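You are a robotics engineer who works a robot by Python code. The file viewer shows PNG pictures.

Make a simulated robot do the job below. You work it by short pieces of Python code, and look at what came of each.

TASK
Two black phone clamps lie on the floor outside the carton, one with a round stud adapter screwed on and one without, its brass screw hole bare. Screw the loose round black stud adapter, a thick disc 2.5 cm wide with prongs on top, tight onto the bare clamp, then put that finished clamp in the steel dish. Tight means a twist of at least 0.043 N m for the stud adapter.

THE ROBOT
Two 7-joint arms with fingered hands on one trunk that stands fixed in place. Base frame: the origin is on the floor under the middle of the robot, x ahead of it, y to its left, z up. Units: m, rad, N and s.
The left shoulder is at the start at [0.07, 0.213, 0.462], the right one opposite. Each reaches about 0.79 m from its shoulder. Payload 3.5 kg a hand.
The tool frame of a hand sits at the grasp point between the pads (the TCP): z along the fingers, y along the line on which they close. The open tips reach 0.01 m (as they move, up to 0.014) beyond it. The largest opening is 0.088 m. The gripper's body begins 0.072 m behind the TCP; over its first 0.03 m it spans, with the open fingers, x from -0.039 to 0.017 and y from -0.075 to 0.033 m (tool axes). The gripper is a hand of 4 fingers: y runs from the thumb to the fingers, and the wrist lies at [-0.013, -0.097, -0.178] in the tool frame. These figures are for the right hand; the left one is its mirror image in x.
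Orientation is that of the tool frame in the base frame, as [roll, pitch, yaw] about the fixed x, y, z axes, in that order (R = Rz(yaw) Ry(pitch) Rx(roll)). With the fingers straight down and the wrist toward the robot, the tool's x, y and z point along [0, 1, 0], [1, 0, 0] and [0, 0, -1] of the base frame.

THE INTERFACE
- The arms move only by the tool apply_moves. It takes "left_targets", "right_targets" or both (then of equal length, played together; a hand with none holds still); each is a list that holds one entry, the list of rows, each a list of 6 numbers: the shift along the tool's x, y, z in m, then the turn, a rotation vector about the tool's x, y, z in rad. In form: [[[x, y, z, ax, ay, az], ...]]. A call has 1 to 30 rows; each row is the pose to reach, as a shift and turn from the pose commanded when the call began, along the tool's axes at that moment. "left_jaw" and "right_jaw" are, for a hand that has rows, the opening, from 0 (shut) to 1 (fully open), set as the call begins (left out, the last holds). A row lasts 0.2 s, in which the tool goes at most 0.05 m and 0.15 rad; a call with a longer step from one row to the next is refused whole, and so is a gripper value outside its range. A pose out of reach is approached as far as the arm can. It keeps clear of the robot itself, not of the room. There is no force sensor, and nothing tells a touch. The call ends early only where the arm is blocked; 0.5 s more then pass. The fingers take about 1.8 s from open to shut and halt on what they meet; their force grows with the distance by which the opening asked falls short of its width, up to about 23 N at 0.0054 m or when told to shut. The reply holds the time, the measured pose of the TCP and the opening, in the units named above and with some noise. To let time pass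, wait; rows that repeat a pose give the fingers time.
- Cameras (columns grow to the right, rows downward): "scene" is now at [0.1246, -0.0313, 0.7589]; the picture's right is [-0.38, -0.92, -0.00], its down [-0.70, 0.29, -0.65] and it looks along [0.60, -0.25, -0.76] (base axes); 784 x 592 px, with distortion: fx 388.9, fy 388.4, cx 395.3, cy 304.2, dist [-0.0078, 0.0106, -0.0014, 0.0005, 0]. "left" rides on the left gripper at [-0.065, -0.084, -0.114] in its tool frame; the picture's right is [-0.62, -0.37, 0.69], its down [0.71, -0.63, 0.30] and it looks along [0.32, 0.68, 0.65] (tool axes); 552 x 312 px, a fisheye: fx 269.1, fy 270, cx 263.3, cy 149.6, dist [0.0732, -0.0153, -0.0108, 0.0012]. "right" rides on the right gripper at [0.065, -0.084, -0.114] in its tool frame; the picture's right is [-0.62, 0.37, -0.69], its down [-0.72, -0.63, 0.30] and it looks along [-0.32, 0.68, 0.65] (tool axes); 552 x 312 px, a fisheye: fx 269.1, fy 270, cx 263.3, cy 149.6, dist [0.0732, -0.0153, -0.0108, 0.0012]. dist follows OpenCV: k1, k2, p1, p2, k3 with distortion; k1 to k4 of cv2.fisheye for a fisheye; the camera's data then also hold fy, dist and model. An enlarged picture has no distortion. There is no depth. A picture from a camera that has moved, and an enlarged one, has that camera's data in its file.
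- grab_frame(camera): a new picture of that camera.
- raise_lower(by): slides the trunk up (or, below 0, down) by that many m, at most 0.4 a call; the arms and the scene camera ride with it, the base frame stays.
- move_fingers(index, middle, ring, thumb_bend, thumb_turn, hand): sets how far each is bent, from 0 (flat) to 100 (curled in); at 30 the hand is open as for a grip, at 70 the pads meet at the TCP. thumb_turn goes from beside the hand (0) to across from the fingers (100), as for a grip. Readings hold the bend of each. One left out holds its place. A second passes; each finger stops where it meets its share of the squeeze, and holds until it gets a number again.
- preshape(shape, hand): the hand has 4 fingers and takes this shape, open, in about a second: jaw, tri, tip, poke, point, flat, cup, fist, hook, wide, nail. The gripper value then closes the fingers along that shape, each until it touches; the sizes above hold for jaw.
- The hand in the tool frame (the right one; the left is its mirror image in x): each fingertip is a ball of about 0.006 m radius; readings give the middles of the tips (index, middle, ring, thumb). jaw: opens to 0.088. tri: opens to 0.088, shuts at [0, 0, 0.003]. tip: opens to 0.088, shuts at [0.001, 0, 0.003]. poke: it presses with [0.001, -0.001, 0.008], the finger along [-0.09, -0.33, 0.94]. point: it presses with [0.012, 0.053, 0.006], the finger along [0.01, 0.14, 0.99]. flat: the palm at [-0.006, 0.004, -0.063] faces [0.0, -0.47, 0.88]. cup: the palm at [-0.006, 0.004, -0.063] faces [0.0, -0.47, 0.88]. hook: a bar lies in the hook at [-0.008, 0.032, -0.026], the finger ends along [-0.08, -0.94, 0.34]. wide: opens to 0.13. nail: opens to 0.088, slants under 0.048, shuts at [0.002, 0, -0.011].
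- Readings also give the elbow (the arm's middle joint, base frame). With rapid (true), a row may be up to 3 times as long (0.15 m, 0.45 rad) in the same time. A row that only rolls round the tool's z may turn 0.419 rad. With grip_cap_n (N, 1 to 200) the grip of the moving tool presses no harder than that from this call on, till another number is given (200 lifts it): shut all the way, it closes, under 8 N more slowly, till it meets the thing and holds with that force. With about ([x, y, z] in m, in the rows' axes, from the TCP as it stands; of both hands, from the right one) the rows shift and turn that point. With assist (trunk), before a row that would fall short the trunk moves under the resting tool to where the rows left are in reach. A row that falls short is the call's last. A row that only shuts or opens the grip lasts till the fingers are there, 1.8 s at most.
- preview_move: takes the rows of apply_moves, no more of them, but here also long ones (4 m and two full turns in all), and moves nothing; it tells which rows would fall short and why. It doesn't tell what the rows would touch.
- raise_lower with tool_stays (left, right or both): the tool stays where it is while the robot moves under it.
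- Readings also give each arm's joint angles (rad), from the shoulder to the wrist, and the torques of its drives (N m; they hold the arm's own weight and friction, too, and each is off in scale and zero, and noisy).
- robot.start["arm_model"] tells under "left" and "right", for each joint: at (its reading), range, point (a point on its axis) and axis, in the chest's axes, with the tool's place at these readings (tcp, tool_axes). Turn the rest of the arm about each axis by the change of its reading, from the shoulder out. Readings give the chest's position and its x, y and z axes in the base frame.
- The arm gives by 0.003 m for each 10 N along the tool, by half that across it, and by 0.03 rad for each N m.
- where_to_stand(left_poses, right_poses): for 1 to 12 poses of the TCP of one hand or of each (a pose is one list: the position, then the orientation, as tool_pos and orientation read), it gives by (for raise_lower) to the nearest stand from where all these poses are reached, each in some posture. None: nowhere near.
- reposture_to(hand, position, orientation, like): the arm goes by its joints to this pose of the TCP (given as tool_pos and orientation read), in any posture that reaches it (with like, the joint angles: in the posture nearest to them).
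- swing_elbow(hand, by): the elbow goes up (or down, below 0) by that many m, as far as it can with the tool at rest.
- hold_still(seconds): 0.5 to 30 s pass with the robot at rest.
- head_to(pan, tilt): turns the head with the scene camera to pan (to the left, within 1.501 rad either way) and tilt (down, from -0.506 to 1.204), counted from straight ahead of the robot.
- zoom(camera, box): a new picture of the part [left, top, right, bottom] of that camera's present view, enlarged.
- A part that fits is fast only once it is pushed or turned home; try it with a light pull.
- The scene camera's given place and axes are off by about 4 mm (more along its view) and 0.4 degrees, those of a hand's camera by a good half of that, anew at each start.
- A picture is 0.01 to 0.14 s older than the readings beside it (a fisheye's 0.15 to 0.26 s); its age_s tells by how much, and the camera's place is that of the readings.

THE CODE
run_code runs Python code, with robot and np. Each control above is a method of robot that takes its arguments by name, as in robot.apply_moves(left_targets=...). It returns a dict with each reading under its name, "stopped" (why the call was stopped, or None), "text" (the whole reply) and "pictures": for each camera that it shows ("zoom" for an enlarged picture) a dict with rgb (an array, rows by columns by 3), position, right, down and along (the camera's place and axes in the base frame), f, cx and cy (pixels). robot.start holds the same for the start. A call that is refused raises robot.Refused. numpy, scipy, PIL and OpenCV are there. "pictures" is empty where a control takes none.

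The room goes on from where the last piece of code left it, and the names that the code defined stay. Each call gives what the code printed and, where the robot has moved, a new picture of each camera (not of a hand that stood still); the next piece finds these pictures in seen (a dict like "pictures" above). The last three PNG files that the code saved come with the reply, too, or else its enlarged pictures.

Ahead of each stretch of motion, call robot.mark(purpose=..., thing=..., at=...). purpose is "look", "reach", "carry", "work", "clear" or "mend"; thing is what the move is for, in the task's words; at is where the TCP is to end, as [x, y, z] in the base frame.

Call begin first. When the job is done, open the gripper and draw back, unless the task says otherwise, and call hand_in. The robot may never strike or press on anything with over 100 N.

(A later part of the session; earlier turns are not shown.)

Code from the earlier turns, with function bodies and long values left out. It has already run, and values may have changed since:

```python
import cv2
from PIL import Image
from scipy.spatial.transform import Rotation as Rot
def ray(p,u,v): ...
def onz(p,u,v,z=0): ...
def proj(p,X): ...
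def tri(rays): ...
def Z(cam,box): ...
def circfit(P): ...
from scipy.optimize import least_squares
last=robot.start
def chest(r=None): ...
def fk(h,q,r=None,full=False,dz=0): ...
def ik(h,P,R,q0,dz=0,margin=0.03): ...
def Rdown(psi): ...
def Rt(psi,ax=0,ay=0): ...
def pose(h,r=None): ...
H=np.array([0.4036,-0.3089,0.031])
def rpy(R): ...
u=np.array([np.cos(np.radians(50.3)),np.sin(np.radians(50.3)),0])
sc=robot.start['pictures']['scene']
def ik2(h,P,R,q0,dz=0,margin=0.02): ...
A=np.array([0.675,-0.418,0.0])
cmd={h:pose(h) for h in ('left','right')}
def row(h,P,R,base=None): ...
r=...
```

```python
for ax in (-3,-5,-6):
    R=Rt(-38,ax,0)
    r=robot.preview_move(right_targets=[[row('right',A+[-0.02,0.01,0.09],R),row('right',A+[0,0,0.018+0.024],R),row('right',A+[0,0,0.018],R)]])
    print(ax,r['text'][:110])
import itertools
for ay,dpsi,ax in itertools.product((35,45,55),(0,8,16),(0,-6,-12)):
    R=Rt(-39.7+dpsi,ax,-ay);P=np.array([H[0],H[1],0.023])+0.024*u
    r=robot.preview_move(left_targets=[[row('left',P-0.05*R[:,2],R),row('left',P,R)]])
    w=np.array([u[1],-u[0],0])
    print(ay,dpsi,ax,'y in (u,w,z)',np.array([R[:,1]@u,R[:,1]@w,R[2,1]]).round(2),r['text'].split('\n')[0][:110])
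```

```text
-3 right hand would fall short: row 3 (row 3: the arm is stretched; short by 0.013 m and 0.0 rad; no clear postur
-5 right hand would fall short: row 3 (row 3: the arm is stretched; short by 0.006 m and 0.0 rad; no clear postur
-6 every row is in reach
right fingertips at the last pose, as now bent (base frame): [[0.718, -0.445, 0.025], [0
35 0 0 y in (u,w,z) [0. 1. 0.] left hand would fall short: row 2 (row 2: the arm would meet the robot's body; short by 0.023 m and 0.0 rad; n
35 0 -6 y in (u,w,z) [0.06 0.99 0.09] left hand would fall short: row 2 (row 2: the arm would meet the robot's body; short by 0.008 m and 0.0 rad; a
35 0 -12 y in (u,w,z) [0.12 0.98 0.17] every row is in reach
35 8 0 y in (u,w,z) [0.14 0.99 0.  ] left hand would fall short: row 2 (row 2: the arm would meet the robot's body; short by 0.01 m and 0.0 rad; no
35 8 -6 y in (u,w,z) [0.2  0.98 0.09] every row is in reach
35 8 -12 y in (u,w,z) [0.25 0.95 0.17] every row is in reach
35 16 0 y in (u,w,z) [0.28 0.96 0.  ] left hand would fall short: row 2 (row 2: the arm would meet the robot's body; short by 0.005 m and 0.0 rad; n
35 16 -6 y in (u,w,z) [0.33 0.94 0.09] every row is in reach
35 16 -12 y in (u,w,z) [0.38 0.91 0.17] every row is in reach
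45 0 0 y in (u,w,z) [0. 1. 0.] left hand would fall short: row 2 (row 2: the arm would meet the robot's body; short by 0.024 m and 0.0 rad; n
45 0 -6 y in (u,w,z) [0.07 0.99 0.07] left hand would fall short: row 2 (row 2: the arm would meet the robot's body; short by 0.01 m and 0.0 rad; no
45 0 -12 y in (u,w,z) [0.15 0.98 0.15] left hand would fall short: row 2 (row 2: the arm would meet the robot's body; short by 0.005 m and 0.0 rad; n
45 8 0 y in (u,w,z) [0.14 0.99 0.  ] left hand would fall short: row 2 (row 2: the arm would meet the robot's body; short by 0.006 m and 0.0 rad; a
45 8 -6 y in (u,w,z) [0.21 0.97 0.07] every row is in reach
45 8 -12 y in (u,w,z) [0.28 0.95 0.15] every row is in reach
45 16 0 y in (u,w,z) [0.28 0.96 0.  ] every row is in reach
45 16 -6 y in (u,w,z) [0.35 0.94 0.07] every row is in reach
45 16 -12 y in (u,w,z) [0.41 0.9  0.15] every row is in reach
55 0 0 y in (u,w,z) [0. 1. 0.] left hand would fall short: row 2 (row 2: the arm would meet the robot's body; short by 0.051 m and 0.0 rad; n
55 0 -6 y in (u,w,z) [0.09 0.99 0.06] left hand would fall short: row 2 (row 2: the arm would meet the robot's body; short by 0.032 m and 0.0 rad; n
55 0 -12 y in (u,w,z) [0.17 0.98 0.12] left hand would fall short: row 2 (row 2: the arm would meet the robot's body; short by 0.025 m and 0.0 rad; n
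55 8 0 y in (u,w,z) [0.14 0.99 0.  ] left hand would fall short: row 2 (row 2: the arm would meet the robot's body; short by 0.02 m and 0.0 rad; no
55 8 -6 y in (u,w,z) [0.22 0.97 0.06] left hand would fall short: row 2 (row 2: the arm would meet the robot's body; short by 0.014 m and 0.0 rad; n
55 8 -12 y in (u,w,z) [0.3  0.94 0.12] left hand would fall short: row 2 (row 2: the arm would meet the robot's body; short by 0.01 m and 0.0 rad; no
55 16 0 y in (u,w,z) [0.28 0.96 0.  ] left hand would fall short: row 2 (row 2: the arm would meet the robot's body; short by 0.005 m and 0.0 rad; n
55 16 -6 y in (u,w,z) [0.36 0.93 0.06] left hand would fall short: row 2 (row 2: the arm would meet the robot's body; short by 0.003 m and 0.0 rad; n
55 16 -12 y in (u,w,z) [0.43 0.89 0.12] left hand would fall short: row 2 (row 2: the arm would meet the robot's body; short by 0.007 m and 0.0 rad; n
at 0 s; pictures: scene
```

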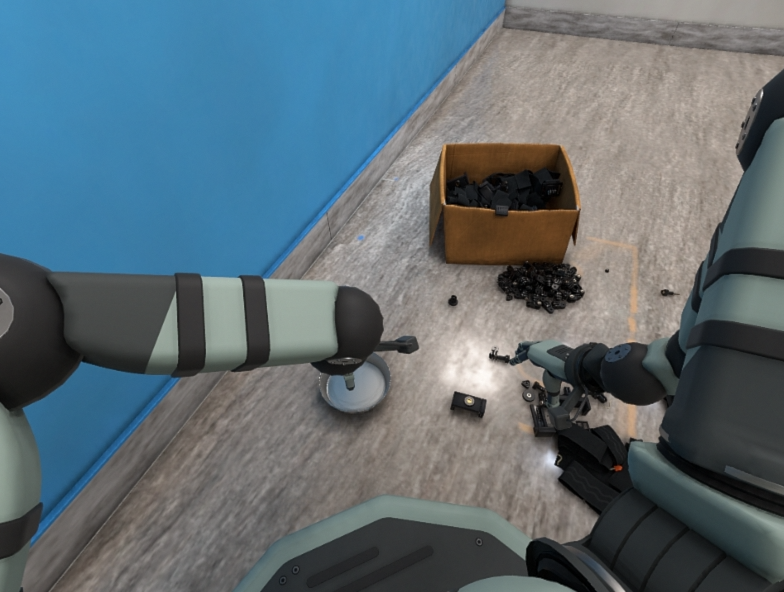

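```python
from scipy.spatial.transform import Slerp
cmd={'left':(np.array([0.4606,-0.0777,0.2459]),Rdown(0)),'right':(np.array([0.3246,-0.3559,0.1958]),Rdown(0))}
def ease(t): return 0.5-0.5*np.cos(np.pi*np.clip(t,0,1))
def interp(a,b,s):
    rv=Rot.from_matrix(a[1].T@b[1]).as_rotvec()
    return (a[0]+(b[0]-a[0])*s, a[1]@Rot.from_rotvec(rv*s).as_matrix())
def seg(a,b,n,bow=np.zeros(3)):
    out=[]
    for i in range(1,n+1):
        s=ease(i/n);p,R=interp(a,b,s);out.append((p+np.array(bow)*4*s*(1-s),R))
    return out
log=[]
def go(left=None,right=None,preview=False,**kw):
    global last
    n=max(len(left or []),len(right or []))
    args={}
    for h,tr in (('left',left),('right',right)):
        if tr:
            tr=list(tr)+[tr[-1]]*(n-len(tr))
            args[h+'_targets']=[[row(h,*p) for p in tr]]
    if preview:
        r=robot.preview_move(**args);print(r['text']);return r
    r=robot.apply_moves(**args,**kw); last=r; log.append(r)
    for h,tr in (('left',left),('right',right)):
        if tr:
            cmd[h]=tr[-1]
            P,R=pose(h,r)
            print(h,'pos',P,'err mm',((P-cmd[h][0])*1000).round(1),'rot err deg',np.degrees(Rot.from_matrix(R@cmd[h][1].T).as_rotvec()).round(2),'open',r[h+'_opening'],'bend',r[h+'_bend'])
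    print('stopped',r['stopped'],'clock',r['clock'],'chest',r['chest position'])
    return r
def spheres(h,P,R):
    s=1 if h=='right' else -1
    L=[((0,0.02,0),0.008),((0,-0.02,0),0.008),((-0.023,0.02,0),0.008),((0.005,0.032,-0.025),0.009),((-0.023,0.032,-0.025),0.009),((0.005,0.03,-0.05),0.011),((-0.023,0.03,-0.05),0.011),((0,-0.03,-0.03),0.011),((0,-0.04,-0.065),0.02),((-0.011,0.005,-0.08),0.028),((-0.011,-0.045,-0.1),0.03),((-0.013,-0.07,-0.14),0.04),((-0.013,-0.097,-0.178),0.045),((0.065,-0.084,-0.114),0.025),((0.03,-0.08,-0.13),0.02)]
    return np.array([P+R@(np.array(c)*[s,1,1]) for c,r in L]),np.array([r for c,r in L])
def clear(l,r):
    a,ra=spheres('left',*l);b,rb=spheres('right',*r)
    D=np.linalg.norm(a[:,None]-b[None],axis=2)-ra[:,None]-rb[None]
    return round(D.min(),3),np.unravel_index(D.argmin(),D.shape)
RL=Rt(-39.7+11,-4,-44); PL=np.array([H[0],H[1],0.024])+0.022*u
print([ (psi,clear((PL,RL),(H+[0,0,0.018],Rdown(psi)))) for psi in range(-60,221,20)])
RA=Rt(-38,-7,0)
tr_r=seg(cmd['right'],(A+[0,0,0.018]-0.05*RA[:,2],RA),13,bow=[0,0,0.02])
tr_l=[cmd['left']]*5+seg(cmd['left'],(PL-0.05*RL[:,2],RL),12)
print([clear(l,r)[0] for l,r in zip(tr_l,tr_r+[tr_r[-1]]*4)])
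r=go(tr_l,tr_r,preview=True)
if 'every row is in reach' in r['text']:
    robot.mark(purpose='reach',thing='stud adapter (right hand) and bare clamp (left hand)',at=list(map(float,tr_r[-1][0])))
    r=go(tr_l,tr_r,left_jaw=0.62,right_jaw=0.36)
```

```text
[(-60, (np.float64(-0.012), (np.int64(13), np.int64(11)))), (-40, (np.float64(-0.012), (np.int64(14), np.int64(13)))), (-20, (np.float64(-0.033), (np.int64(13), np.int64(13)))), (0, (np.float64(-0.009), (np.int64(13), np.int64(13)))), (20, (np.float64(0.011), (np.int64(5), np.int64(3)))), (40, (np.float64(0.01), (np.int64(3), np.int64(2)))), (60, (np.float64(0.004), (np.int64(3), np.int64(2)))), (80, (np.float64(0.005), (np.int64(3), np.int64(2)))), (100, (np.float64(0.009), (np.int64(9), np.int64(4)))), (120, (np.float64(0.007), (np.int64(7), np.int64(2)))), (140, (np.float64(0.001), (np.int64(7), np.int64(2)))), (160, (np.float64(0.003), (np.int64(7), np.int64(2)))), (180, (np.float64(0.012), (np.int64(7), np.int64(2)))), (200, (np.float64(0.011), (np.int64(0), np.int64(1)))), (220, (np.float64(0.014), (np.int64(0), np.int64(1))))]
[np.float64(0.154), np.float64(0.145), np.float64(0.132), np.float64(0.121), np.float64(0.118), np.float64(0.127), np.float64(0.147), np.float64(0.154), np.float64(0.147), np.float64(0.148), np.float64(0.151), np.float64(0.144), np.float64(0.139), np.float64(0.137), np.float64(0.138), np.float64(0.14), np.float64(0.141)]
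every row is in reach
left fingertips at the last pose, as now bent (base frame): [[0.473, -0.285, 0.064], [0.479, -0.278, 0.054], [0.485, -0.267, 0.046], [0.387, -0.238, 0.057]]
right fingertips at the last pose, as now bent (base frame): [[0.712, -0.441, 0.073], [0.705, -0.452, 0.072], [0.696, -0.463, 0.075], [0.632, -0.384, 0.062]]
left pos [ 0.435  -0.2593  0.0596] err mm [ 3.8  0.6 -0.3] rot err deg [ 0.18 -0.14 -0.02] open 0.0547 bend [45.0, 45.0, 45.0, 46.0, 99.0]
right pos [ 0.6714 -0.415   0.0714] err mm [ 1.2 -0.8  3.8] rot err deg [ 0.24 -0.07  0.2 ] open 0.0327 bend [56.0, 56.0, 55.0, 54.0, 100.0]
stopped None clock 4.4 chest [0.002, -0.0003, 0.4611]
at 4 s; pictures: scene, right, left
```

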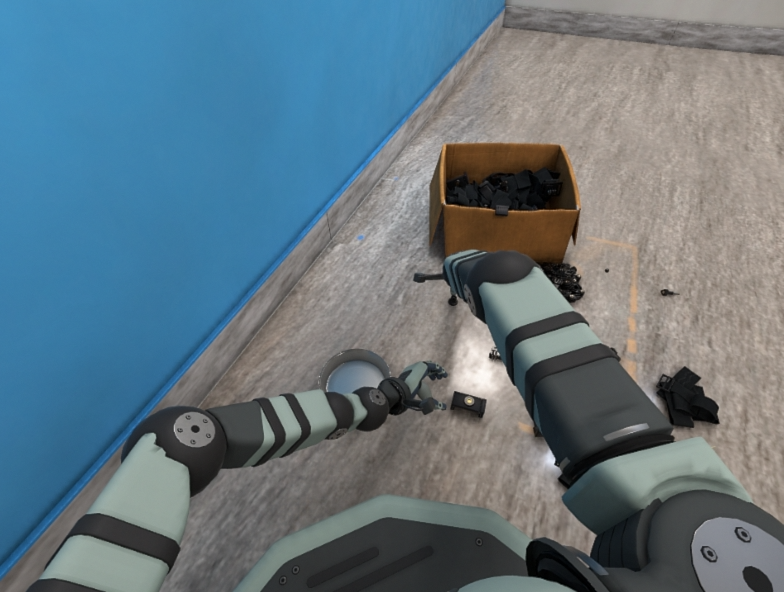

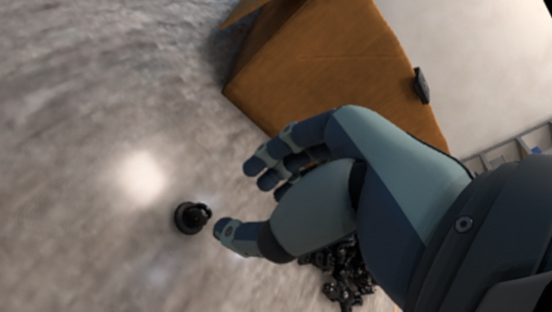

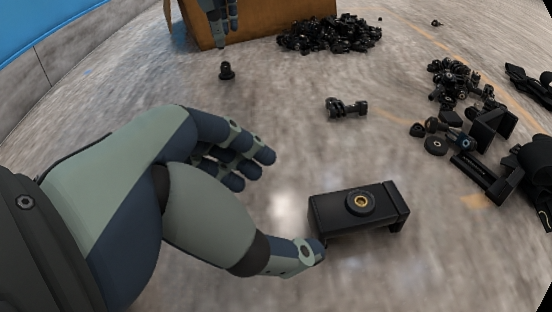

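```python
S1=dict(seen)
z_r1=Z('right',[160,185,225,250])
z_l1=Z('left',[200,42,252,94])
z_l2=Z('left',[295,145,420,270])
for z in (z_r1,z_l1,z_l2): print({a:b for a,b in z.items() if a!='rgb'}, z['rgb'].shape)
print(last['text'])
```

```text
{'position': array([ 0.6343, -0.3033,  0.1757]), 'right': array([-0.1574, -0.666 ,  0.7292]), 'down': array([-0.9032, -0.2015, -0.379 ]), 'along': array([ 0.3994, -0.7182, -0.5698]), 'f': 2031.2, 'cx': 843.7, 'cy': -267.8, 'age_s': 0.223} (552, 552, 3)
{'position': array([ 0.3659, -0.1906,  0.1813]), 'right': array([-0.7338, -0.6736, -0.0883]), 'down': array([-0.4002,  0.5336, -0.7451]), 'along': array([ 0.5489, -0.5114, -0.6612]), 'f': 2059.2, 'cx': 576.5, 'cy': 925.3, 'age_s': 0.172} (552, 552, 3)
{'position': array([ 0.3659, -0.1906,  0.1813]), 'right': array([-0.7338, -0.6736, -0.0883]), 'down': array([-0.4002,  0.5336, -0.7451]), 'along': array([ 0.5489, -0.5114, -0.6612]), 'f': 976.6, 'cx': -115.8, 'cy': 29.4, 'age_s': 0.172} (552, 552, 3)
clock: 4.4
left_tool_pos: [0.435, -0.2593, 0.0596]
left_orientation: [3.071, 0.764, 1.069]
left_opening: 0.0547
left_shape: jaw
left_bend: [45.0, 45.0, 45.0, 46.0, 99.0]
left_fingertips: [[-0.0043, 0.0328, 0.0039], [0.0091, 0.0331, 0.0037], [0.0228, 0.0346, -0.0002], [0.0, -0.0339, 0.0024]]
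left_joint angles: [1.304, -0.253, 0.773, 1.089, -0.152, 0.215, -0.372]
left_joint torques: [13.58, -2.97, 4.37, -2.22, -1.05, 0.17, -0.14]
left_elbow: [0.3355, 0.1165, 0.3683]
right_tool_pos: [0.6714, -0.415, 0.0714]
right_orientation: [3.021, -0.004, 0.911]
right_opening: 0.0327
right_shape: jaw
right_bend: [56.0, 56.0, 55.0, 54.0, 100.0]
right_fingertips: [[0.0045, 0.0214, 0.0026], [-0.009, 0.0217, 0.0037], [-0.0232, 0.0228, -0.0006], [0.0007, -0.021, 0.0019]]
right_joint angles: [1.548, 0.166, -0.194, 0.799, 0.185, -0.077, 0.49]
right_joint torques: [12.39, 0.04, -1.58, -4.43, 0.56, 0.38, 0.03]
right_elbow: [0.3571, -0.267, 0.4303]
left joints allow a turn about the tool's z of: [0.698, -0.873]
right joints allow a turn about the tool's z of: [0.349, -0.873]
trunk travel left (down, up): [-0.025, 0.815]
chest position: [0.002, -0.0003, 0.4611]
chest axes: [[1.0, 0.0, -0.0038], [0.0, 1.0, 0.0014], [0.0038, -0.0014, 1.0]]
head pan, tilt: [-0.393, 0.857]
at 4 s; pictures: 082_zoom.png, 083_zoom.png, 084_zoom.png
```

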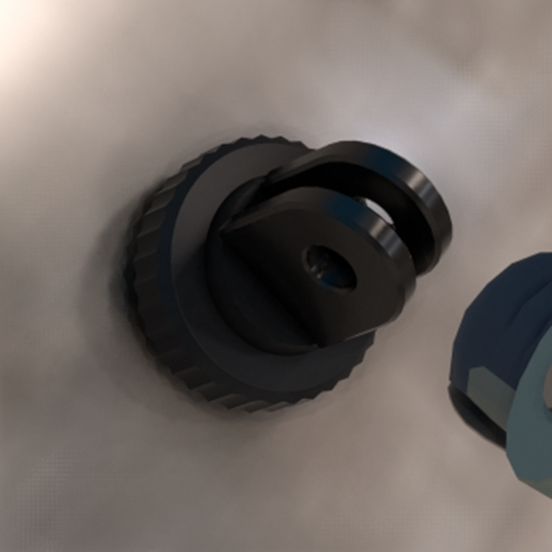

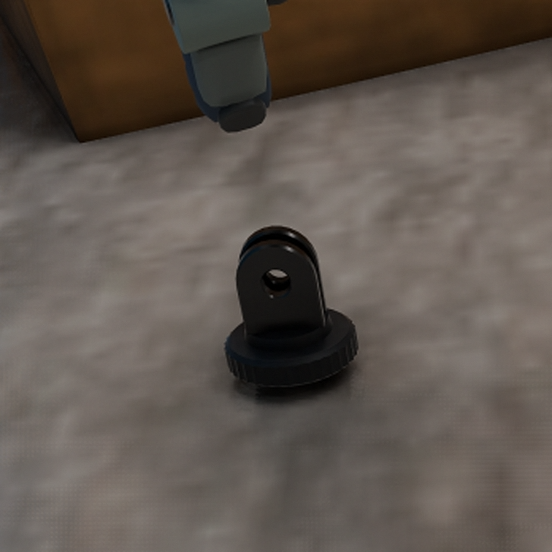

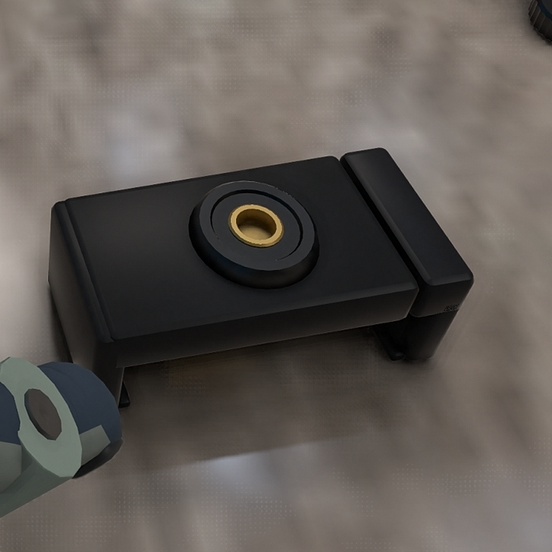

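```python
def bright(p,g=0.5,scale=1,crop=None):
    im=p['rgb'] if isinstance(p,dict) else p
    if crop: im=im[crop[1]:crop[3],crop[0]:crop[2]]
    im=(255*(im/255.)**g).astype(np.uint8)
    if scale!=1: im=cv2.resize(im,None,fx=scale,fy=scale,interpolation=cv2.INTER_CUBIC)
    return im
def save(im,n): Image.fromarray(im).save(n)
save(bright(z_r1,0.45,2,(80,90,480,450)),'a.png')
save(bright(z_l1,0.45,4,(190,210,390,420)),'b.png')
save(bright(z_l2,0.5,2,(20,120,500,440)),'c.png')
for i in range(4):
    g=robot.grab_frame(camera='right');print({k:v for k,v in g.items() if k not in('pictures',)} if i==0 else '',g['pictures']['right']['position'])
```

```text
{'stopped': None, 'text': 'taken', 'taken': ''} [ 0.6343 -0.3033  0.1757]
 [ 0.6343 -0.3033  0.1757]
 [ 0.6343 -0.3033  0.1757]
 [ 0.6343 -0.3033  0.1757]
at 4 s; pictures: a.png, b.png, c.png
```

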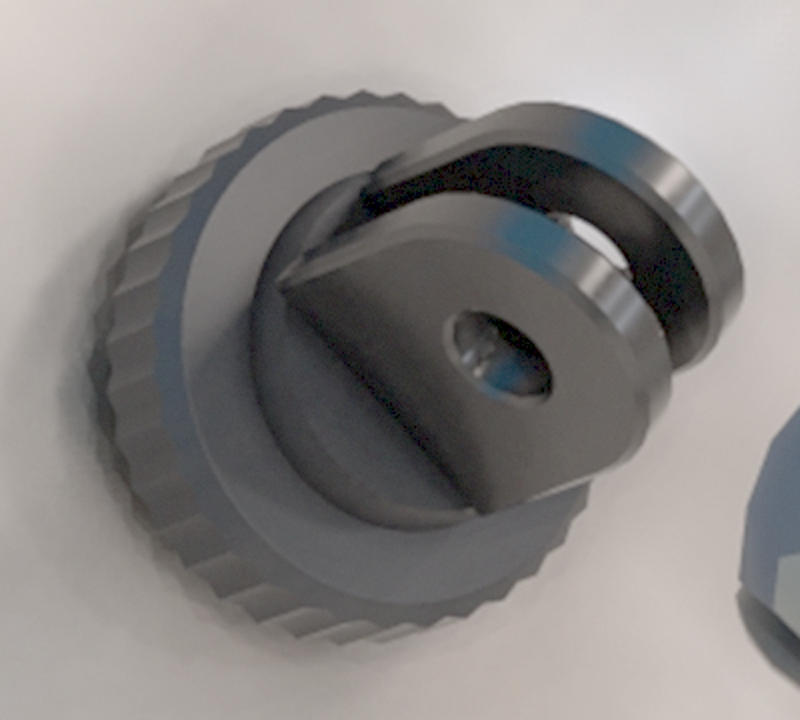

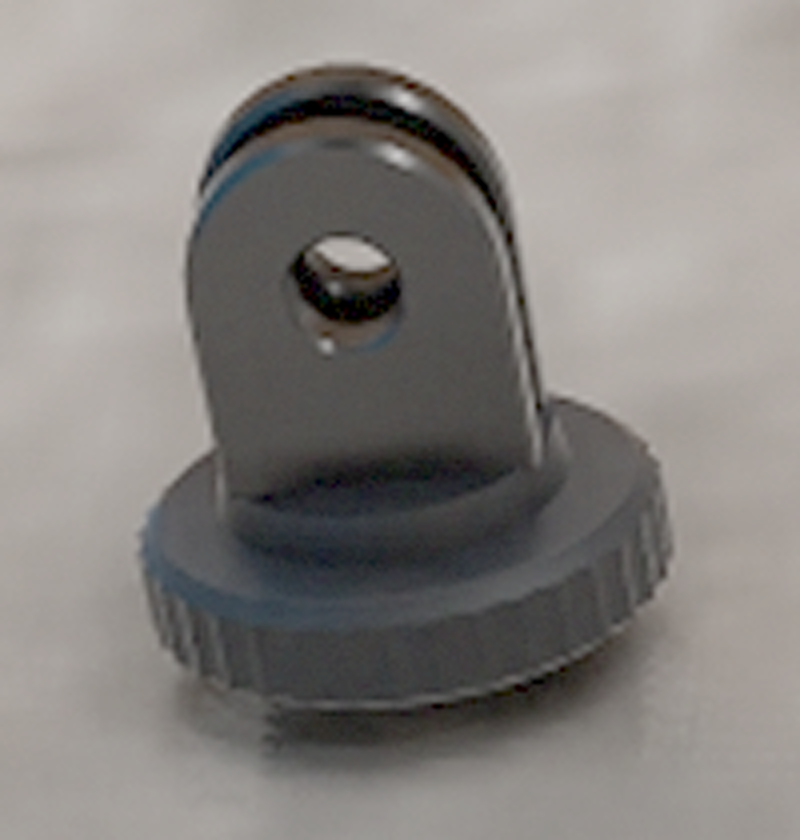

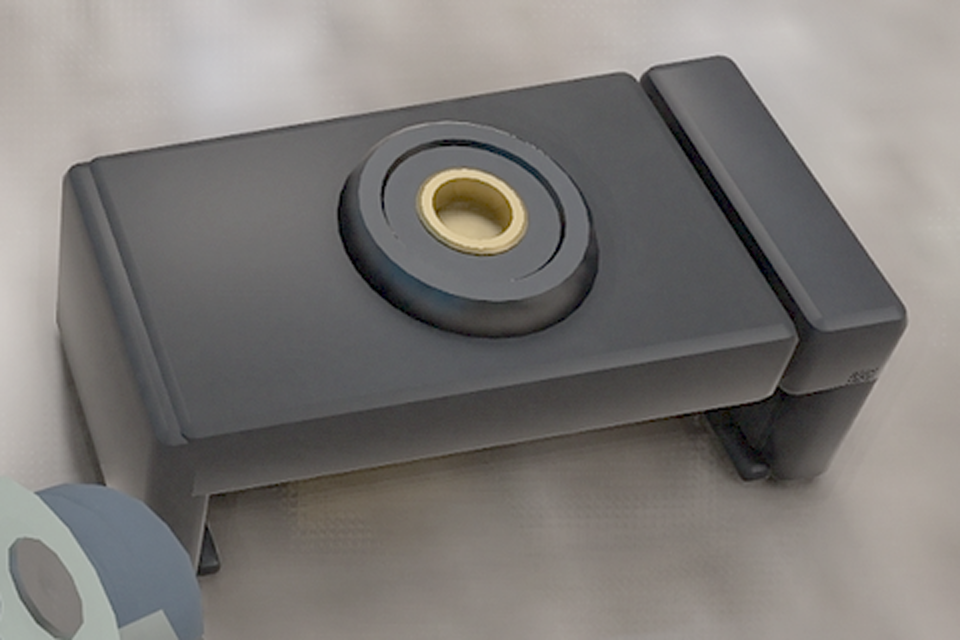

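```python
S0=robot.start['pictures']
views={}  # name -> (camera, stamp, pic)
def addv(n,cam,stamp,p): views[n]=(cam,stamp,p)
for c in ('scene','left','right'):
    addv(c+'0',c,0,S0[c]); addv(c+'1',c,1,S1[c])
for n,c,s in [('za','scene',0),('zb','scene',0),('zc','right',0),('zd','right',0),('zf','left',0),('zg','right',0),('z_r1','right',1),('z_l1','left',1),('z_l2','left',1)]:
    addv(n,c,s,globals()[n])
res=0.0015
gx=np.arange(0.25,0.95,res);gy=np.arange(-0.7,0.1,res)
GX,GY=np.meshgrid(gx,gy);G=np.c_[GX.ravel(),GY.ravel(),np.zeros(GX.size)]
def ortho(p):
    uv=proj(p,G).astype(np.float32); dep=(G-p['position'])@p['along']
    uv[dep<0.03]=-10
    g=cv2.cvtColor(p['rgb'],cv2.COLOR_RGB2GRAY).astype(np.float32)
    o=cv2.remap(g,uv[:,0].reshape(GX.shape),uv[:,1].reshape(GX.shape),cv2.INTER_LINEAR,borderValue=0)
    m=cv2.erode((o>70).astype(np.uint8),np.ones((7,7),np.uint8))
    l=np.log(o+10); return cv2.GaussianBlur(l,(0,0),1.2)-cv2.GaussianBlur(l,(0,0),6),m,o
O={n:ortho(views[n][2]) for n in ('scene0','scene1','left0','left1','right0','right1')}
def fmatch(a,b,hw=18,sr=10,th=0.7):
    A_,ma,_=O[a];B_,mb,_=O[b];out=[]
    for i in range(hw+sr,A_.shape[0]-hw-sr,24):
        for j in range(hw+sr,A_.shape[1]-hw-sr,24):
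            if ma[i-hw:i+hw+1,j-hw:j+hw+1].min()==0 or mb[i-hw-4:i+hw+5,j-hw-4:j+hw+5].min()==0: continue
            c=cv2.matchTemplate(B_[i-hw-sr:i+hw+sr+1,j-hw-sr:j+hw+sr+1],A_[i-hw:i+hw+1,j-hw:j+hw+1],cv2.TM_CCOEFF_NORMED)
            y,x=np.unravel_index(c.argmax(),c.shape)
            if c[y,x]<th or min(x,y)==0 or max(x,y)==2*sr: continue
            dx=0.5*(c[y,x-1]-c[y,x+1])/(c[y,x-1]-2*c[y,x]+c[y,x+1]);dy=0.5*(c[y-1,x]-c[y+1,x])/(c[y-1,x]-2*c[y,x]+c[y+1,x])
            pa=np.array([gx[j],gy[i],0]);pb=pa+res*np.array([x+dx-sr,y+dy-sr,0]);out.append((a,b,pa,pb))
    return out
FM=[]
for a,b in [('scene0','left0'),('scene0','right0'),('scene0','left1'),('scene0','right1'),('scene1','left1'),('left0','left1'),('right0','right1'),('right0','left1'),('left1','right1'),('left0','right0'),('scene0','scene1')]:
    m=fmatch(a,b);FM+=m
    if m: d=np.array([x[3]-x[2] for x in m]);print(a,b,len(m),np.median(d,0)*1000,d.std(0)*1000)
save(np.hstack([O[n][2] for n in ('scene0','left1','right1')]).astype(np.uint8),'a.png')
```

```text
scene0 left0 23 [-4.9287 -0.9239  0.    ] [1.1256 0.6214 0.    ]
scene0 right0 51 [-9.7617  4.0064  0.    ] [3.2827 1.3991 0.    ]
scene0 left1 43 [-0.061  0.183  0.   ] [2.9235 1.0679 0.    ]
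scene0 right1 11 [-1.5252  2.9139  0.    ] [0.1906 0.3153 0.    ]
scene1 left1 40 [1.4272 1.5006 0.    ] [2.2038 1.3755 0.    ]
left0 left1 24 [4.3994 3.5516 0.    ] [1.1198 0.6586 0.    ]
right0 right1 11 [ 9.4211 -2.1906  0.    ] [0.8604 0.6431 0.    ]
right0 left1 20 [11.1196 -3.995   0.    ] [3.4229 1.6326 0.    ]
left1 right1 9 [-1.4001  3.0114  0.    ] [0.9373 0.5862 0.    ]
left0 right0 36 [-3.0525  4.4188  0.    ] [2.3264 1.0876 0.    ]
scene0 scene1 58 [ 0.0203 -0.0472  0.    ] [0.4937 0.2679 0.    ]
at 4 s; pictures: a.png
```

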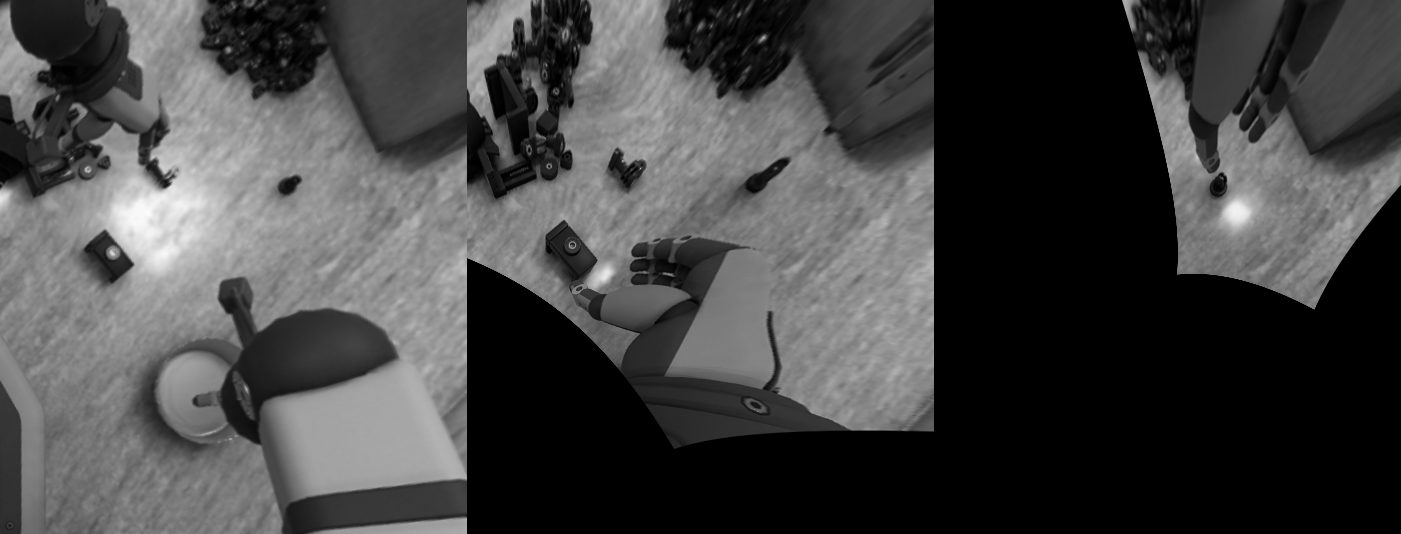

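```python
def camM(p): return np.c_[p['right'],p['down'],p['along']]
def corr(p,d):
    M=camM(p); U,_,Vt=np.linalg.svd(M); M=U@Vt
    M2=M@Rot.from_rotvec(d[3:]).as_matrix()
    q=dict(p); q['position']=np.array(p['position'])+M@d[:3]; q['right'],q['down'],q['along']=M2.T
    return q
def camray(p,u_,v_):
    o,d=ray(p,u_,v_); return camM(p).T@d
obsF=[]
for a,b,pa,pb in FM:
    if a[:5]==b[:5]=='scene': continue
    ca=camM(views[a][2]).T@(pa-views[a][2]['position']);cb=camM(views[b][2]).T@(pb-views[b][2]['position'])
    obsF.append((a,b,ca/np.linalg.norm(ca),cb/np.linalg.norm(cb)))
PT={'hole':[('zb',396.5,247),('zd',324.5,249.5),('z_l2',256.3,225.3)],
 'ph':[('za',392,283),('zc',290,268),('z_r1',329.3,268.8),('z_l1',276.2,282.6)],
 'pb1':[('za',343,312),('z_r1',221.3,235.3),('z_l1',247.2,334.6)],
 'pb2':[('za',433,335),('z_r1',321.8,346.3),('z_l1',322.2,326.4)],
 'cfl':[('zb',218,123),('zd',371,84),('z_l2',69,199)],
 'cnl':[('zb',177,290),('zd',194,78),('z_l2',115,339)],
 'cfr':[('zb',555,214),('zd',422,384),('z_l2',336,157)],
 'cnr':[('zb',524,383),('zd',249,396),('z_l2',413,284)]}
def runBA(verbose=True):
    global CAL,VD,XP
    keys=sorted({(c,s if c!='scene' else 0) for c,s,p in views.values()}); cams=['scene','left','right']
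    def kk(n): c,s,p=views[n]; return (c,s if c!='scene' else 0)
    PR={k:[(n,camray(views[n][2],a,b)) for n,a,b in v] for k,v in PT.items()}
    grp={}
    for a,b,ca,cb in obsF: grp.setdefault((a,b),[]).append((ca,cb))
    grp={k:np.array(v) for k,v in grp.items()}
    def poses(x):
        out={}
        for n,(c,s,p) in views.items():
            d=x[6*cams.index(c):6*cams.index(c)+6]+x[18+6*keys.index(kk(n)):24+6*keys.index(kk(n))]
            q=corr(p,d);out[n]=(q['position'],camM(q))
        return out
    def f(x,ret=False):
        Pz=poses(x);r=[];XP={}
        for (a,b),v in grp.items():
            da=v[:,0]@Pz[a][1].T;db=v[:,1]@Pz[b][1].T
            Xa=Pz[a][0]+da*(-Pz[a][0][2]/da[:,2:]);Xb=Pz[b][0]+db*(-Pz[b][0][2]/db[:,2:])
            r.append(((Xa-Xb)[:,:2]/0.0008).ravel())
        for k,v in PR.items():
            rays=[(Pz[n][0],Pz[n][1]@c/np.linalg.norm(c)) for n,c in v];X,e=tri(rays);XP[k]=(X,np.array(e))
            sg=0.0002 if k in('hole','ph') or k.startswith('*') else 0.0006
            for o,d in rays: r.append(np.cross(X-o,d)/sg)
        r.append(x[:6]/np.r_[[0.003,0.003,0.005],[0.005]*3]);r.append(x[6:18]/np.tile(np.r_[[0.0017]*3,[0.003]*3],2))
        r.append(x[18:]/np.tile(np.r_[[0.0005]*3,[0.0018]*3],len(keys)))
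        if ret: return XP
        return np.concatenate(r)
    s=least_squares(f,np.zeros(18+6*len(keys)),loss='soft_l1',x_scale=0.001)
    CAL={c:s.x[6*i:6*i+6] for i,c in enumerate(cams)};VD={k:s.x[18+6*i:24+6*i] for i,k in enumerate(keys)};XP=f(s.x,True)
    if verbose:
        print('rms',np.sqrt(np.mean(s.fun**2)))
        for c in cams: print(c,CAL[c]*1000)
        for k in keys: print(k,(VD[k]*1000).round(1))
        for k,v in XP.items(): print(k,v[0],(v[1]*1000).round(2))
def V(n):
    c,s,p=views[n]; return corr(p,CAL[c]+VD.get((c,s if c!='scene' else 0),0))
runBA()
```

```text
rms 0.5230971826811016
scene [ 2.1638  1.0197 -1.5702 -1.682  -1.8604 -0.4156]
left [-1.2097 -0.9292  3.5765 -2.5021  1.1346 -2.3676]
right [ 1.1642  1.1736 -0.8018 -0.3636  2.5052  0.324 ]
('left', 0) [ 0.2  0.5 -0.  -0.2  0.2  0.2]
('left', 1) [-0.3 -0.8  0.2 -0.5  0.2 -1. ]
('right', 0) [ 0.5 -0.4 -0.4  1.3  1.8  0.8]
('right', 1) [-0.3  0.7  0.3 -1.5 -0.6 -0.6]
('scene', 0) [ 0.   0.  -0.  -0.2 -0.2 -0.1]
hole [ 0.403  -0.3098  0.0304] [0.19 0.45 0.28]
ph [ 0.6686 -0.4142  0.0201] [0.37 0.97 0.09 0.53]
pb1 [ 0.6736 -0.4091  0.01  ] [0.49 0.55 0.23]
pb2 [ 0.6636 -0.4198  0.0099] [0.56 0.19 0.6 ]
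cfl [ 0.4335 -0.2951  0.0284] [0.32 0.67 0.35]
cnl [ 0.4111 -0.2762  0.0269] [0.3  0.7  0.41]
cfr [ 0.3996 -0.337   0.0268] [0.01 0.21 0.21]
cnr [ 0.3774 -0.3183  0.0262] [0.38 0.52 0.2 ]
at 4 s; pictures: none, as the robot has not moved
```

```python
def circ(c,r,R=np.eye(3),n=48,a0=0,a1=2*np.pi):
    t=np.linspace(a0,a1,n);return np.array(c)+(r*np.c_[np.cos(t),np.sin(t),0*t])@R.T
# adapter frame: origin at disc top centre, x along prong faces, y face normal, z up
AD=dict(R=0.0125,rf=0.0113,th=0.0052,hb=0.002,hh=0.012,w=0.0074,t=0.0046)
def adapter_lines(o,R,a=None):
    a=a or AD;L=[circ([0,0,0],a['rf']),circ([0,0,-0.0008],a['R']),circ([0,0,-a['th']],a['R'])]
    Rx=np.array([[1,0,0],[0,0,1],[0,1,0.]]).T
    for y in (-a['t'],a['t']):
        arc=circ([0,y,a['hh']],a['w'],Rx,24,0,np.pi)
        L.append(np.vstack([[a['w'],y,a['hb']],arc,[-a['w'],y,a['hb']],[a['w'],y,a['hb']]]))
        L.append(circ([0,y,a['hh']],0.0026,Rx,20))
    return [np.array(o)+l@R.T for l in L]
def draw(p,lines,scale=2,crop=None,g=0.5,balls=(),col=(0,255,0)):
    im=bright(p,g,scale,crop).copy();off=np.array(crop[:2]) if crop else np.zeros(2)
    for l in lines:
        uv=(proj(p,l)-off+0.5)*scale-0.5
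        cv2.polylines(im,[(uv*16).astype(np.int32)],False,col,1,cv2.LINE_AA,4)
    for c,r in balls:
        d=c-p['position'];d/=np.linalg.norm(d);e=np.cross(d,[0.3,0.2,0.9]);e/=np.linalg.norm(e)
        uv=(proj(p,circ(c,r,np.c_[e,np.cross(d,e),d]))-off+0.5)*scale-0.5
        cv2.polylines(im,[(uv*16).astype(np.int32)],False,(255,80,0),1,cv2.LINE_AA,4)
    return im
def Rz(d): return Rot.from_euler('z',d,degrees=True).as_matrix()
def tips(h,r=None):
    r=r or last;P,R=pose(h,r);return [(P+R@np.array(t),0.006) for t in r[h+'_fingertips']]
d=XP['pb1'][0]-XP['pb2'][0];yawA=np.degrees(np.arctan2(d[1],d[0]));print(yawA,np.linalg.norm(d))
oA=np.array([0.6686,-0.4143,0.008])+Rz(yawA)@[0,-0.0046,0];print(oA)
z_r2=Z('right',[160,110,310,260]);addv('z_r2','right',1,z_r2)
z_l3=Z('left',[215,120,345,285]);addv('z_l3','left',1,z_l3)
save(np.hstack([draw(V('z_r1'),adapter_lines(oA,Rz(yawA)),2,(80,90,480,450)),draw(V('z_l1'),adapter_lines(oA,Rz(yawA)),2,(150,60,450,420),balls=tips('right')[3:])]),'a.png')
save(np.hstack([draw(V('z_r2'),[],1.4,balls=tips('right')),draw(V('z_l3'),[],1.4,balls=tips('left'))]),'b.png')
```

```text
46.906001430396486 0.014655494831448896
[ 0.672  -0.4174  0.008 ]
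at 4 s; pictures: a.png, b.png
```

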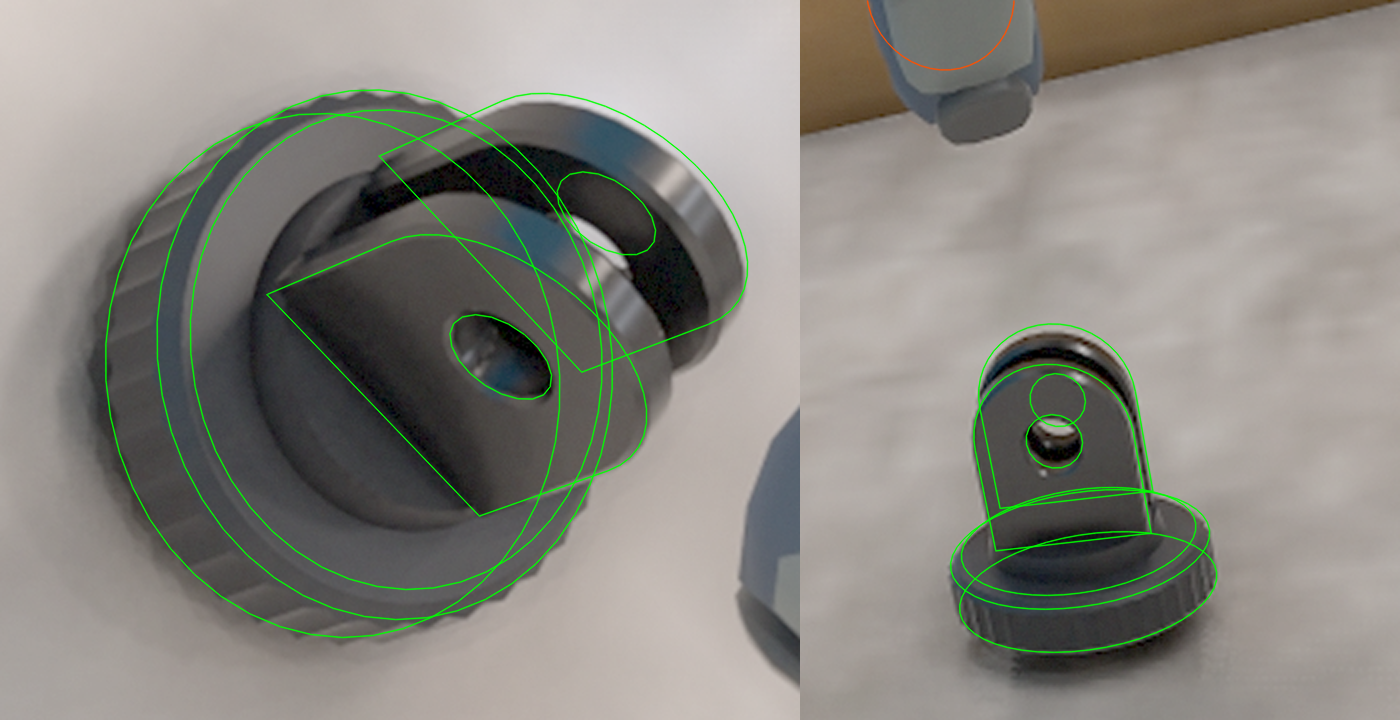

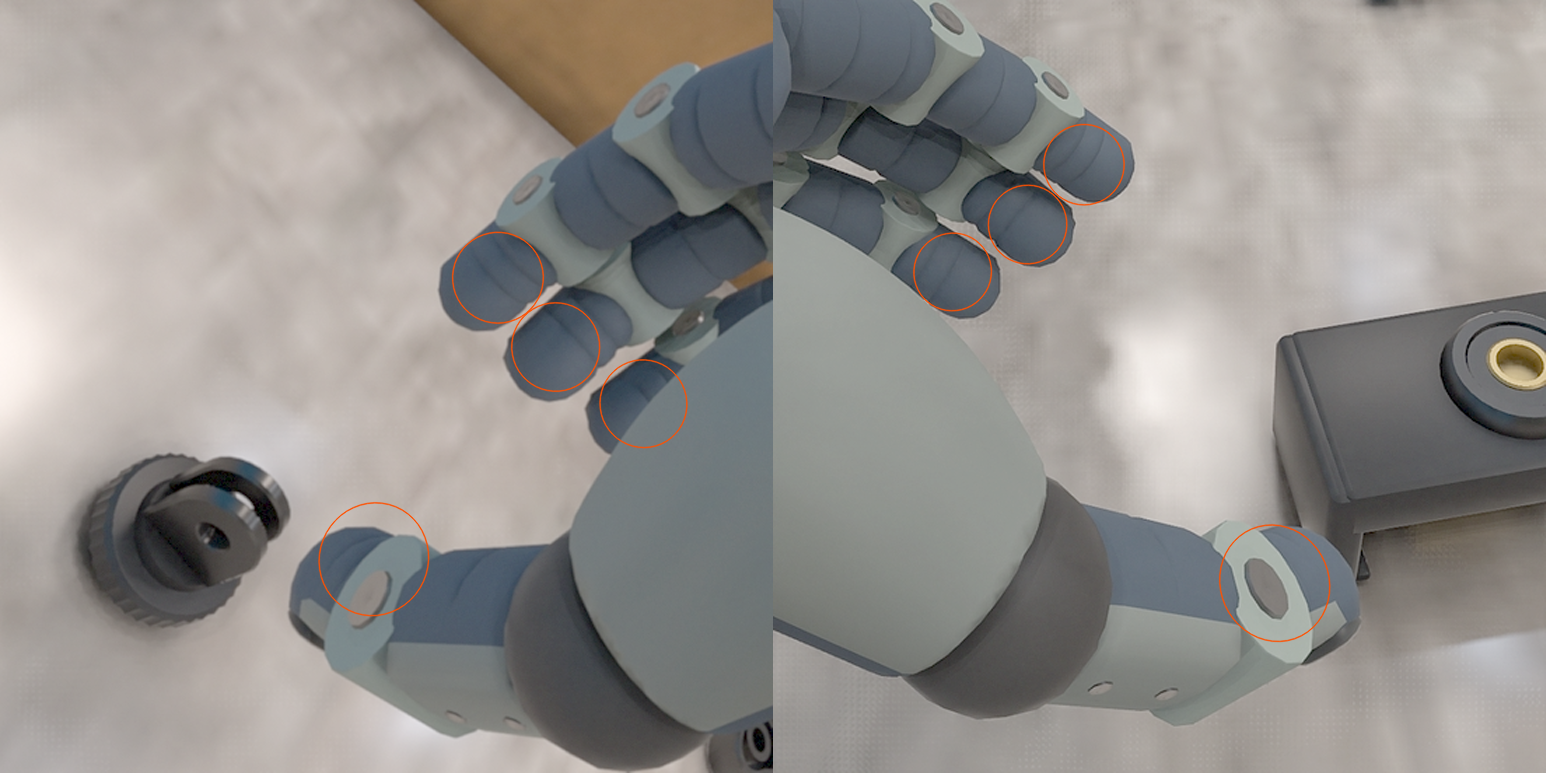

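```python
robot.mark(purpose='reach',thing='stud adapter (right hand) and bare clamp (left hand)',at=[0.671,-0.415,0.047])
r=robot.raise_lower(by=-0.024);last=r;log.append(r);print(r['text'])
for h in cmd:
    cmd[h]=(cmd[h][0]+[0,0,-0.024],cmd[h][1]); print(h,(pose(h)[0]-cmd[h][0])*1000, np.degrees(Rot.from_matrix(pose(h)[1]@cmd[h][1].T).as_rotvec()))
```

```text
clock: 5.4
left_tool_pos: [0.4336, -0.2587, 0.0364]
left_orientation: [3.072, 0.765, 1.07]
left_opening: 0.0547
left_shape: jaw
left_bend: [45.0, 45.0, 45.0, 46.0, 99.0]
left_fingertips: [[-0.0043, 0.0328, 0.0039], [0.0091, 0.0331, 0.0037], [0.0228, 0.0346, -0.0002], [0.0, -0.0339, 0.0024]]
left_joint angles: [1.292, -0.243, 0.796, 1.087, -0.143, 0.211, -0.398]
left_joint torques: [12.68, -3.74, 4.24, -2.31, -1.09, 0.19, -0.16]
left_elbow: [0.3341, 0.1211, 0.3436]
right_tool_pos: [0.6704, -0.4138, 0.0468]
right_orientation: [3.021, -0.004, 0.911]
right_opening: 0.0327
right_shape: jaw
right_bend: [56.0, 56.0, 55.0, 54.0, 100.0]
right_fingertips: [[0.0045, 0.0214, 0.0026], [-0.009, 0.0217, 0.0037], [-0.0232, 0.0228, -0.0006], [0.0007, -0.021, 0.0019]]
right_joint angles: [1.538, 0.155, -0.223, 0.789, 0.168, -0.084, 0.522]
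right_joint torques: [11.94, -0.32, -1.48, -5.01, 0.64, 0.36, 0.04]
right_elbow: [0.3613, -0.2646, 0.4031]
trunk travel left (down, up): [-0.001, 0.839]
chest position: [0.0018, -0.0004, 0.4402]
chest axes: [[1.0, 0.0, -0.0039], [0.0, 1.0, 0.0015], [0.0039, -0.0015, 1.0]]
head pan, tilt: [-0.393, 0.857]
left [2.3675 1.2066 0.5206] [ 0.1524 -0.073  -0.0023]
right [0.2017 0.4485 3.1727] [ 0.2365 -0.0693  0.1966]
at 5 s; pictures: scene, right, left
```

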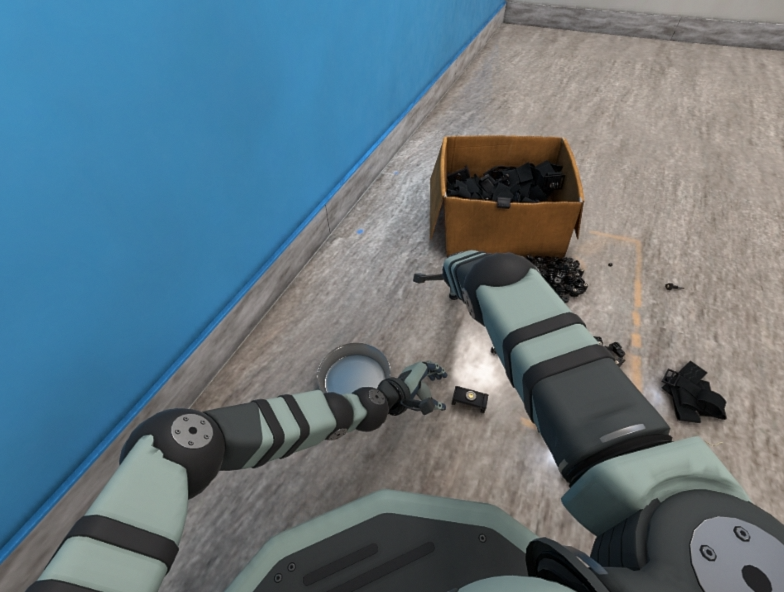

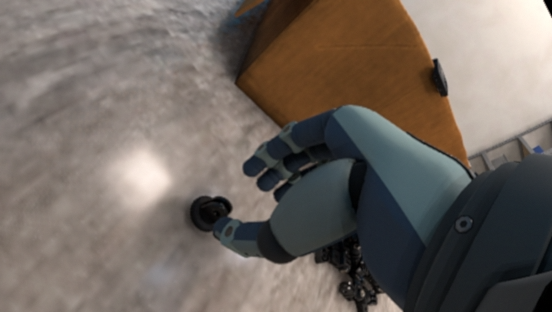

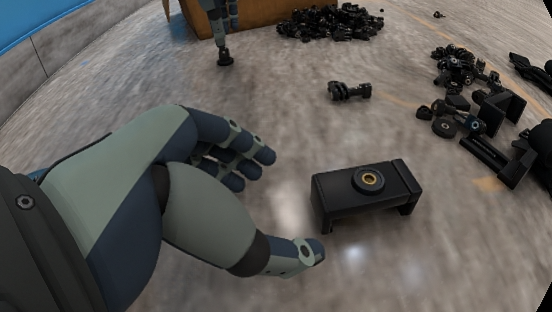

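```python
S2=dict(seen)
# rebase my record of the commanded pose on the mean measured offsets
cmd['right']=(cmd['right'][0]+[0.0007,-0.0002,0.0035],Rot.from_rotvec(np.radians([0.24,-0.07,0.2])).as_matrix()@cmd['right'][1])
cmd['left']=(cmd['left'][0]+[0.003,0.0009,0.0001],Rot.from_rotvec(np.radians([0.16,-0.1,0])).as_matrix()@cmd['left'][1])
CA=np.array([0.6717,-0.4172,0.019])
for ax in (0,-1.5,-3):
    R=Rt(-41,ax,0);P=CA+R@[0.0022,0,-0.003]
    r=robot.preview_move(right_targets=[[row('right',P,R),row('right',P-[0,0,0.004],R)]]);print(ax,r['text'][:130])
H=XP['hole'][0].copy();yawC=51.2;u=Rz(yawC)@[1,0,0];w=Rz(yawC)@[0,-1,0]
for ay,dpsi,ax in itertools.product((40,46,52),(0,4,8),(0,-4)):
    R=Rt(yawC-90+dpsi,ax,-ay);P=np.array([H[0],H[1],0.0235])+0.023*u
    r=robot.preview_move(left_targets=[[row('left',P,R)]])
    print(ay,dpsi,ax,np.array([R[:,1]@u,R[:,1]@w,R[2,1]]).round(2),r['text'].split('\n')[0][:110])
z_r3=Z('right',[175,180,245,250]);z_l4=Z('left',[195,15,255,75]);z_l5=Z('left',[300,130,430,260])
```

```text
0 every row is in reach
right fingertips at the last pose, as now bent (base frame): [[0.692, -0.426, 0.015], [0.683, -0.437, 0.015]
-1.5 every row is in reach
right fingertips at the last pose, as now bent (base frame): [[0.692, -0.426, 0.015], [0.683, -0.437, 0.015]
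-3 every row is in reach
right fingertips at the last pose, as now bent (base frame): [[0.692, -0.426, 0.016], [0.683, -0.437, 0.016]
40 0 0 [0. 1. 0.] every row is in reach
40 0 -4 [0.04 1.   0.05] every row is in reach
40 4 0 [0.07 1.   0.  ] every row is in reach
40 4 -4 [0.11 0.99 0.05] every row is in reach
40 8 0 [0.14 0.99 0.  ] every row is in reach
40 8 -4 [0.18 0.98 0.05] every row is in reach
46 0 0 [0. 1. 0.] every row is in reach
46 0 -4 [0.05 1.   0.05] every row is in reach
46 4 0 [0.07 1.   0.  ] every row is in reach
46 4 -4 [0.12 0.99 0.05] every row is in reach
46 8 0 [0.14 0.99 0.  ] every row is in reach
46 8 -4 [0.19 0.98 0.05] every row is in reach
52 0 0 [0. 1. 0.] left hand would fall short: row 1 (row 1: the arm would meet the robot's body; short by 0.005 m and 0.035 rad;
52 0 -4 [0.05 1.   0.04] every row is in reach
52 4 0 [0.07 1.   0.  ] every row is in reach
52 4 -4 [0.12 0.99 0.04] every row is in reach
52 8 0 [0.14 0.99 0.  ] every row is in reach
52 8 -4 [0.19 0.98 0.04] every row is in reach
at 5 s; pictures: scene, 114_zoom.png, 115_zoom.png, 116_zoom.png
```

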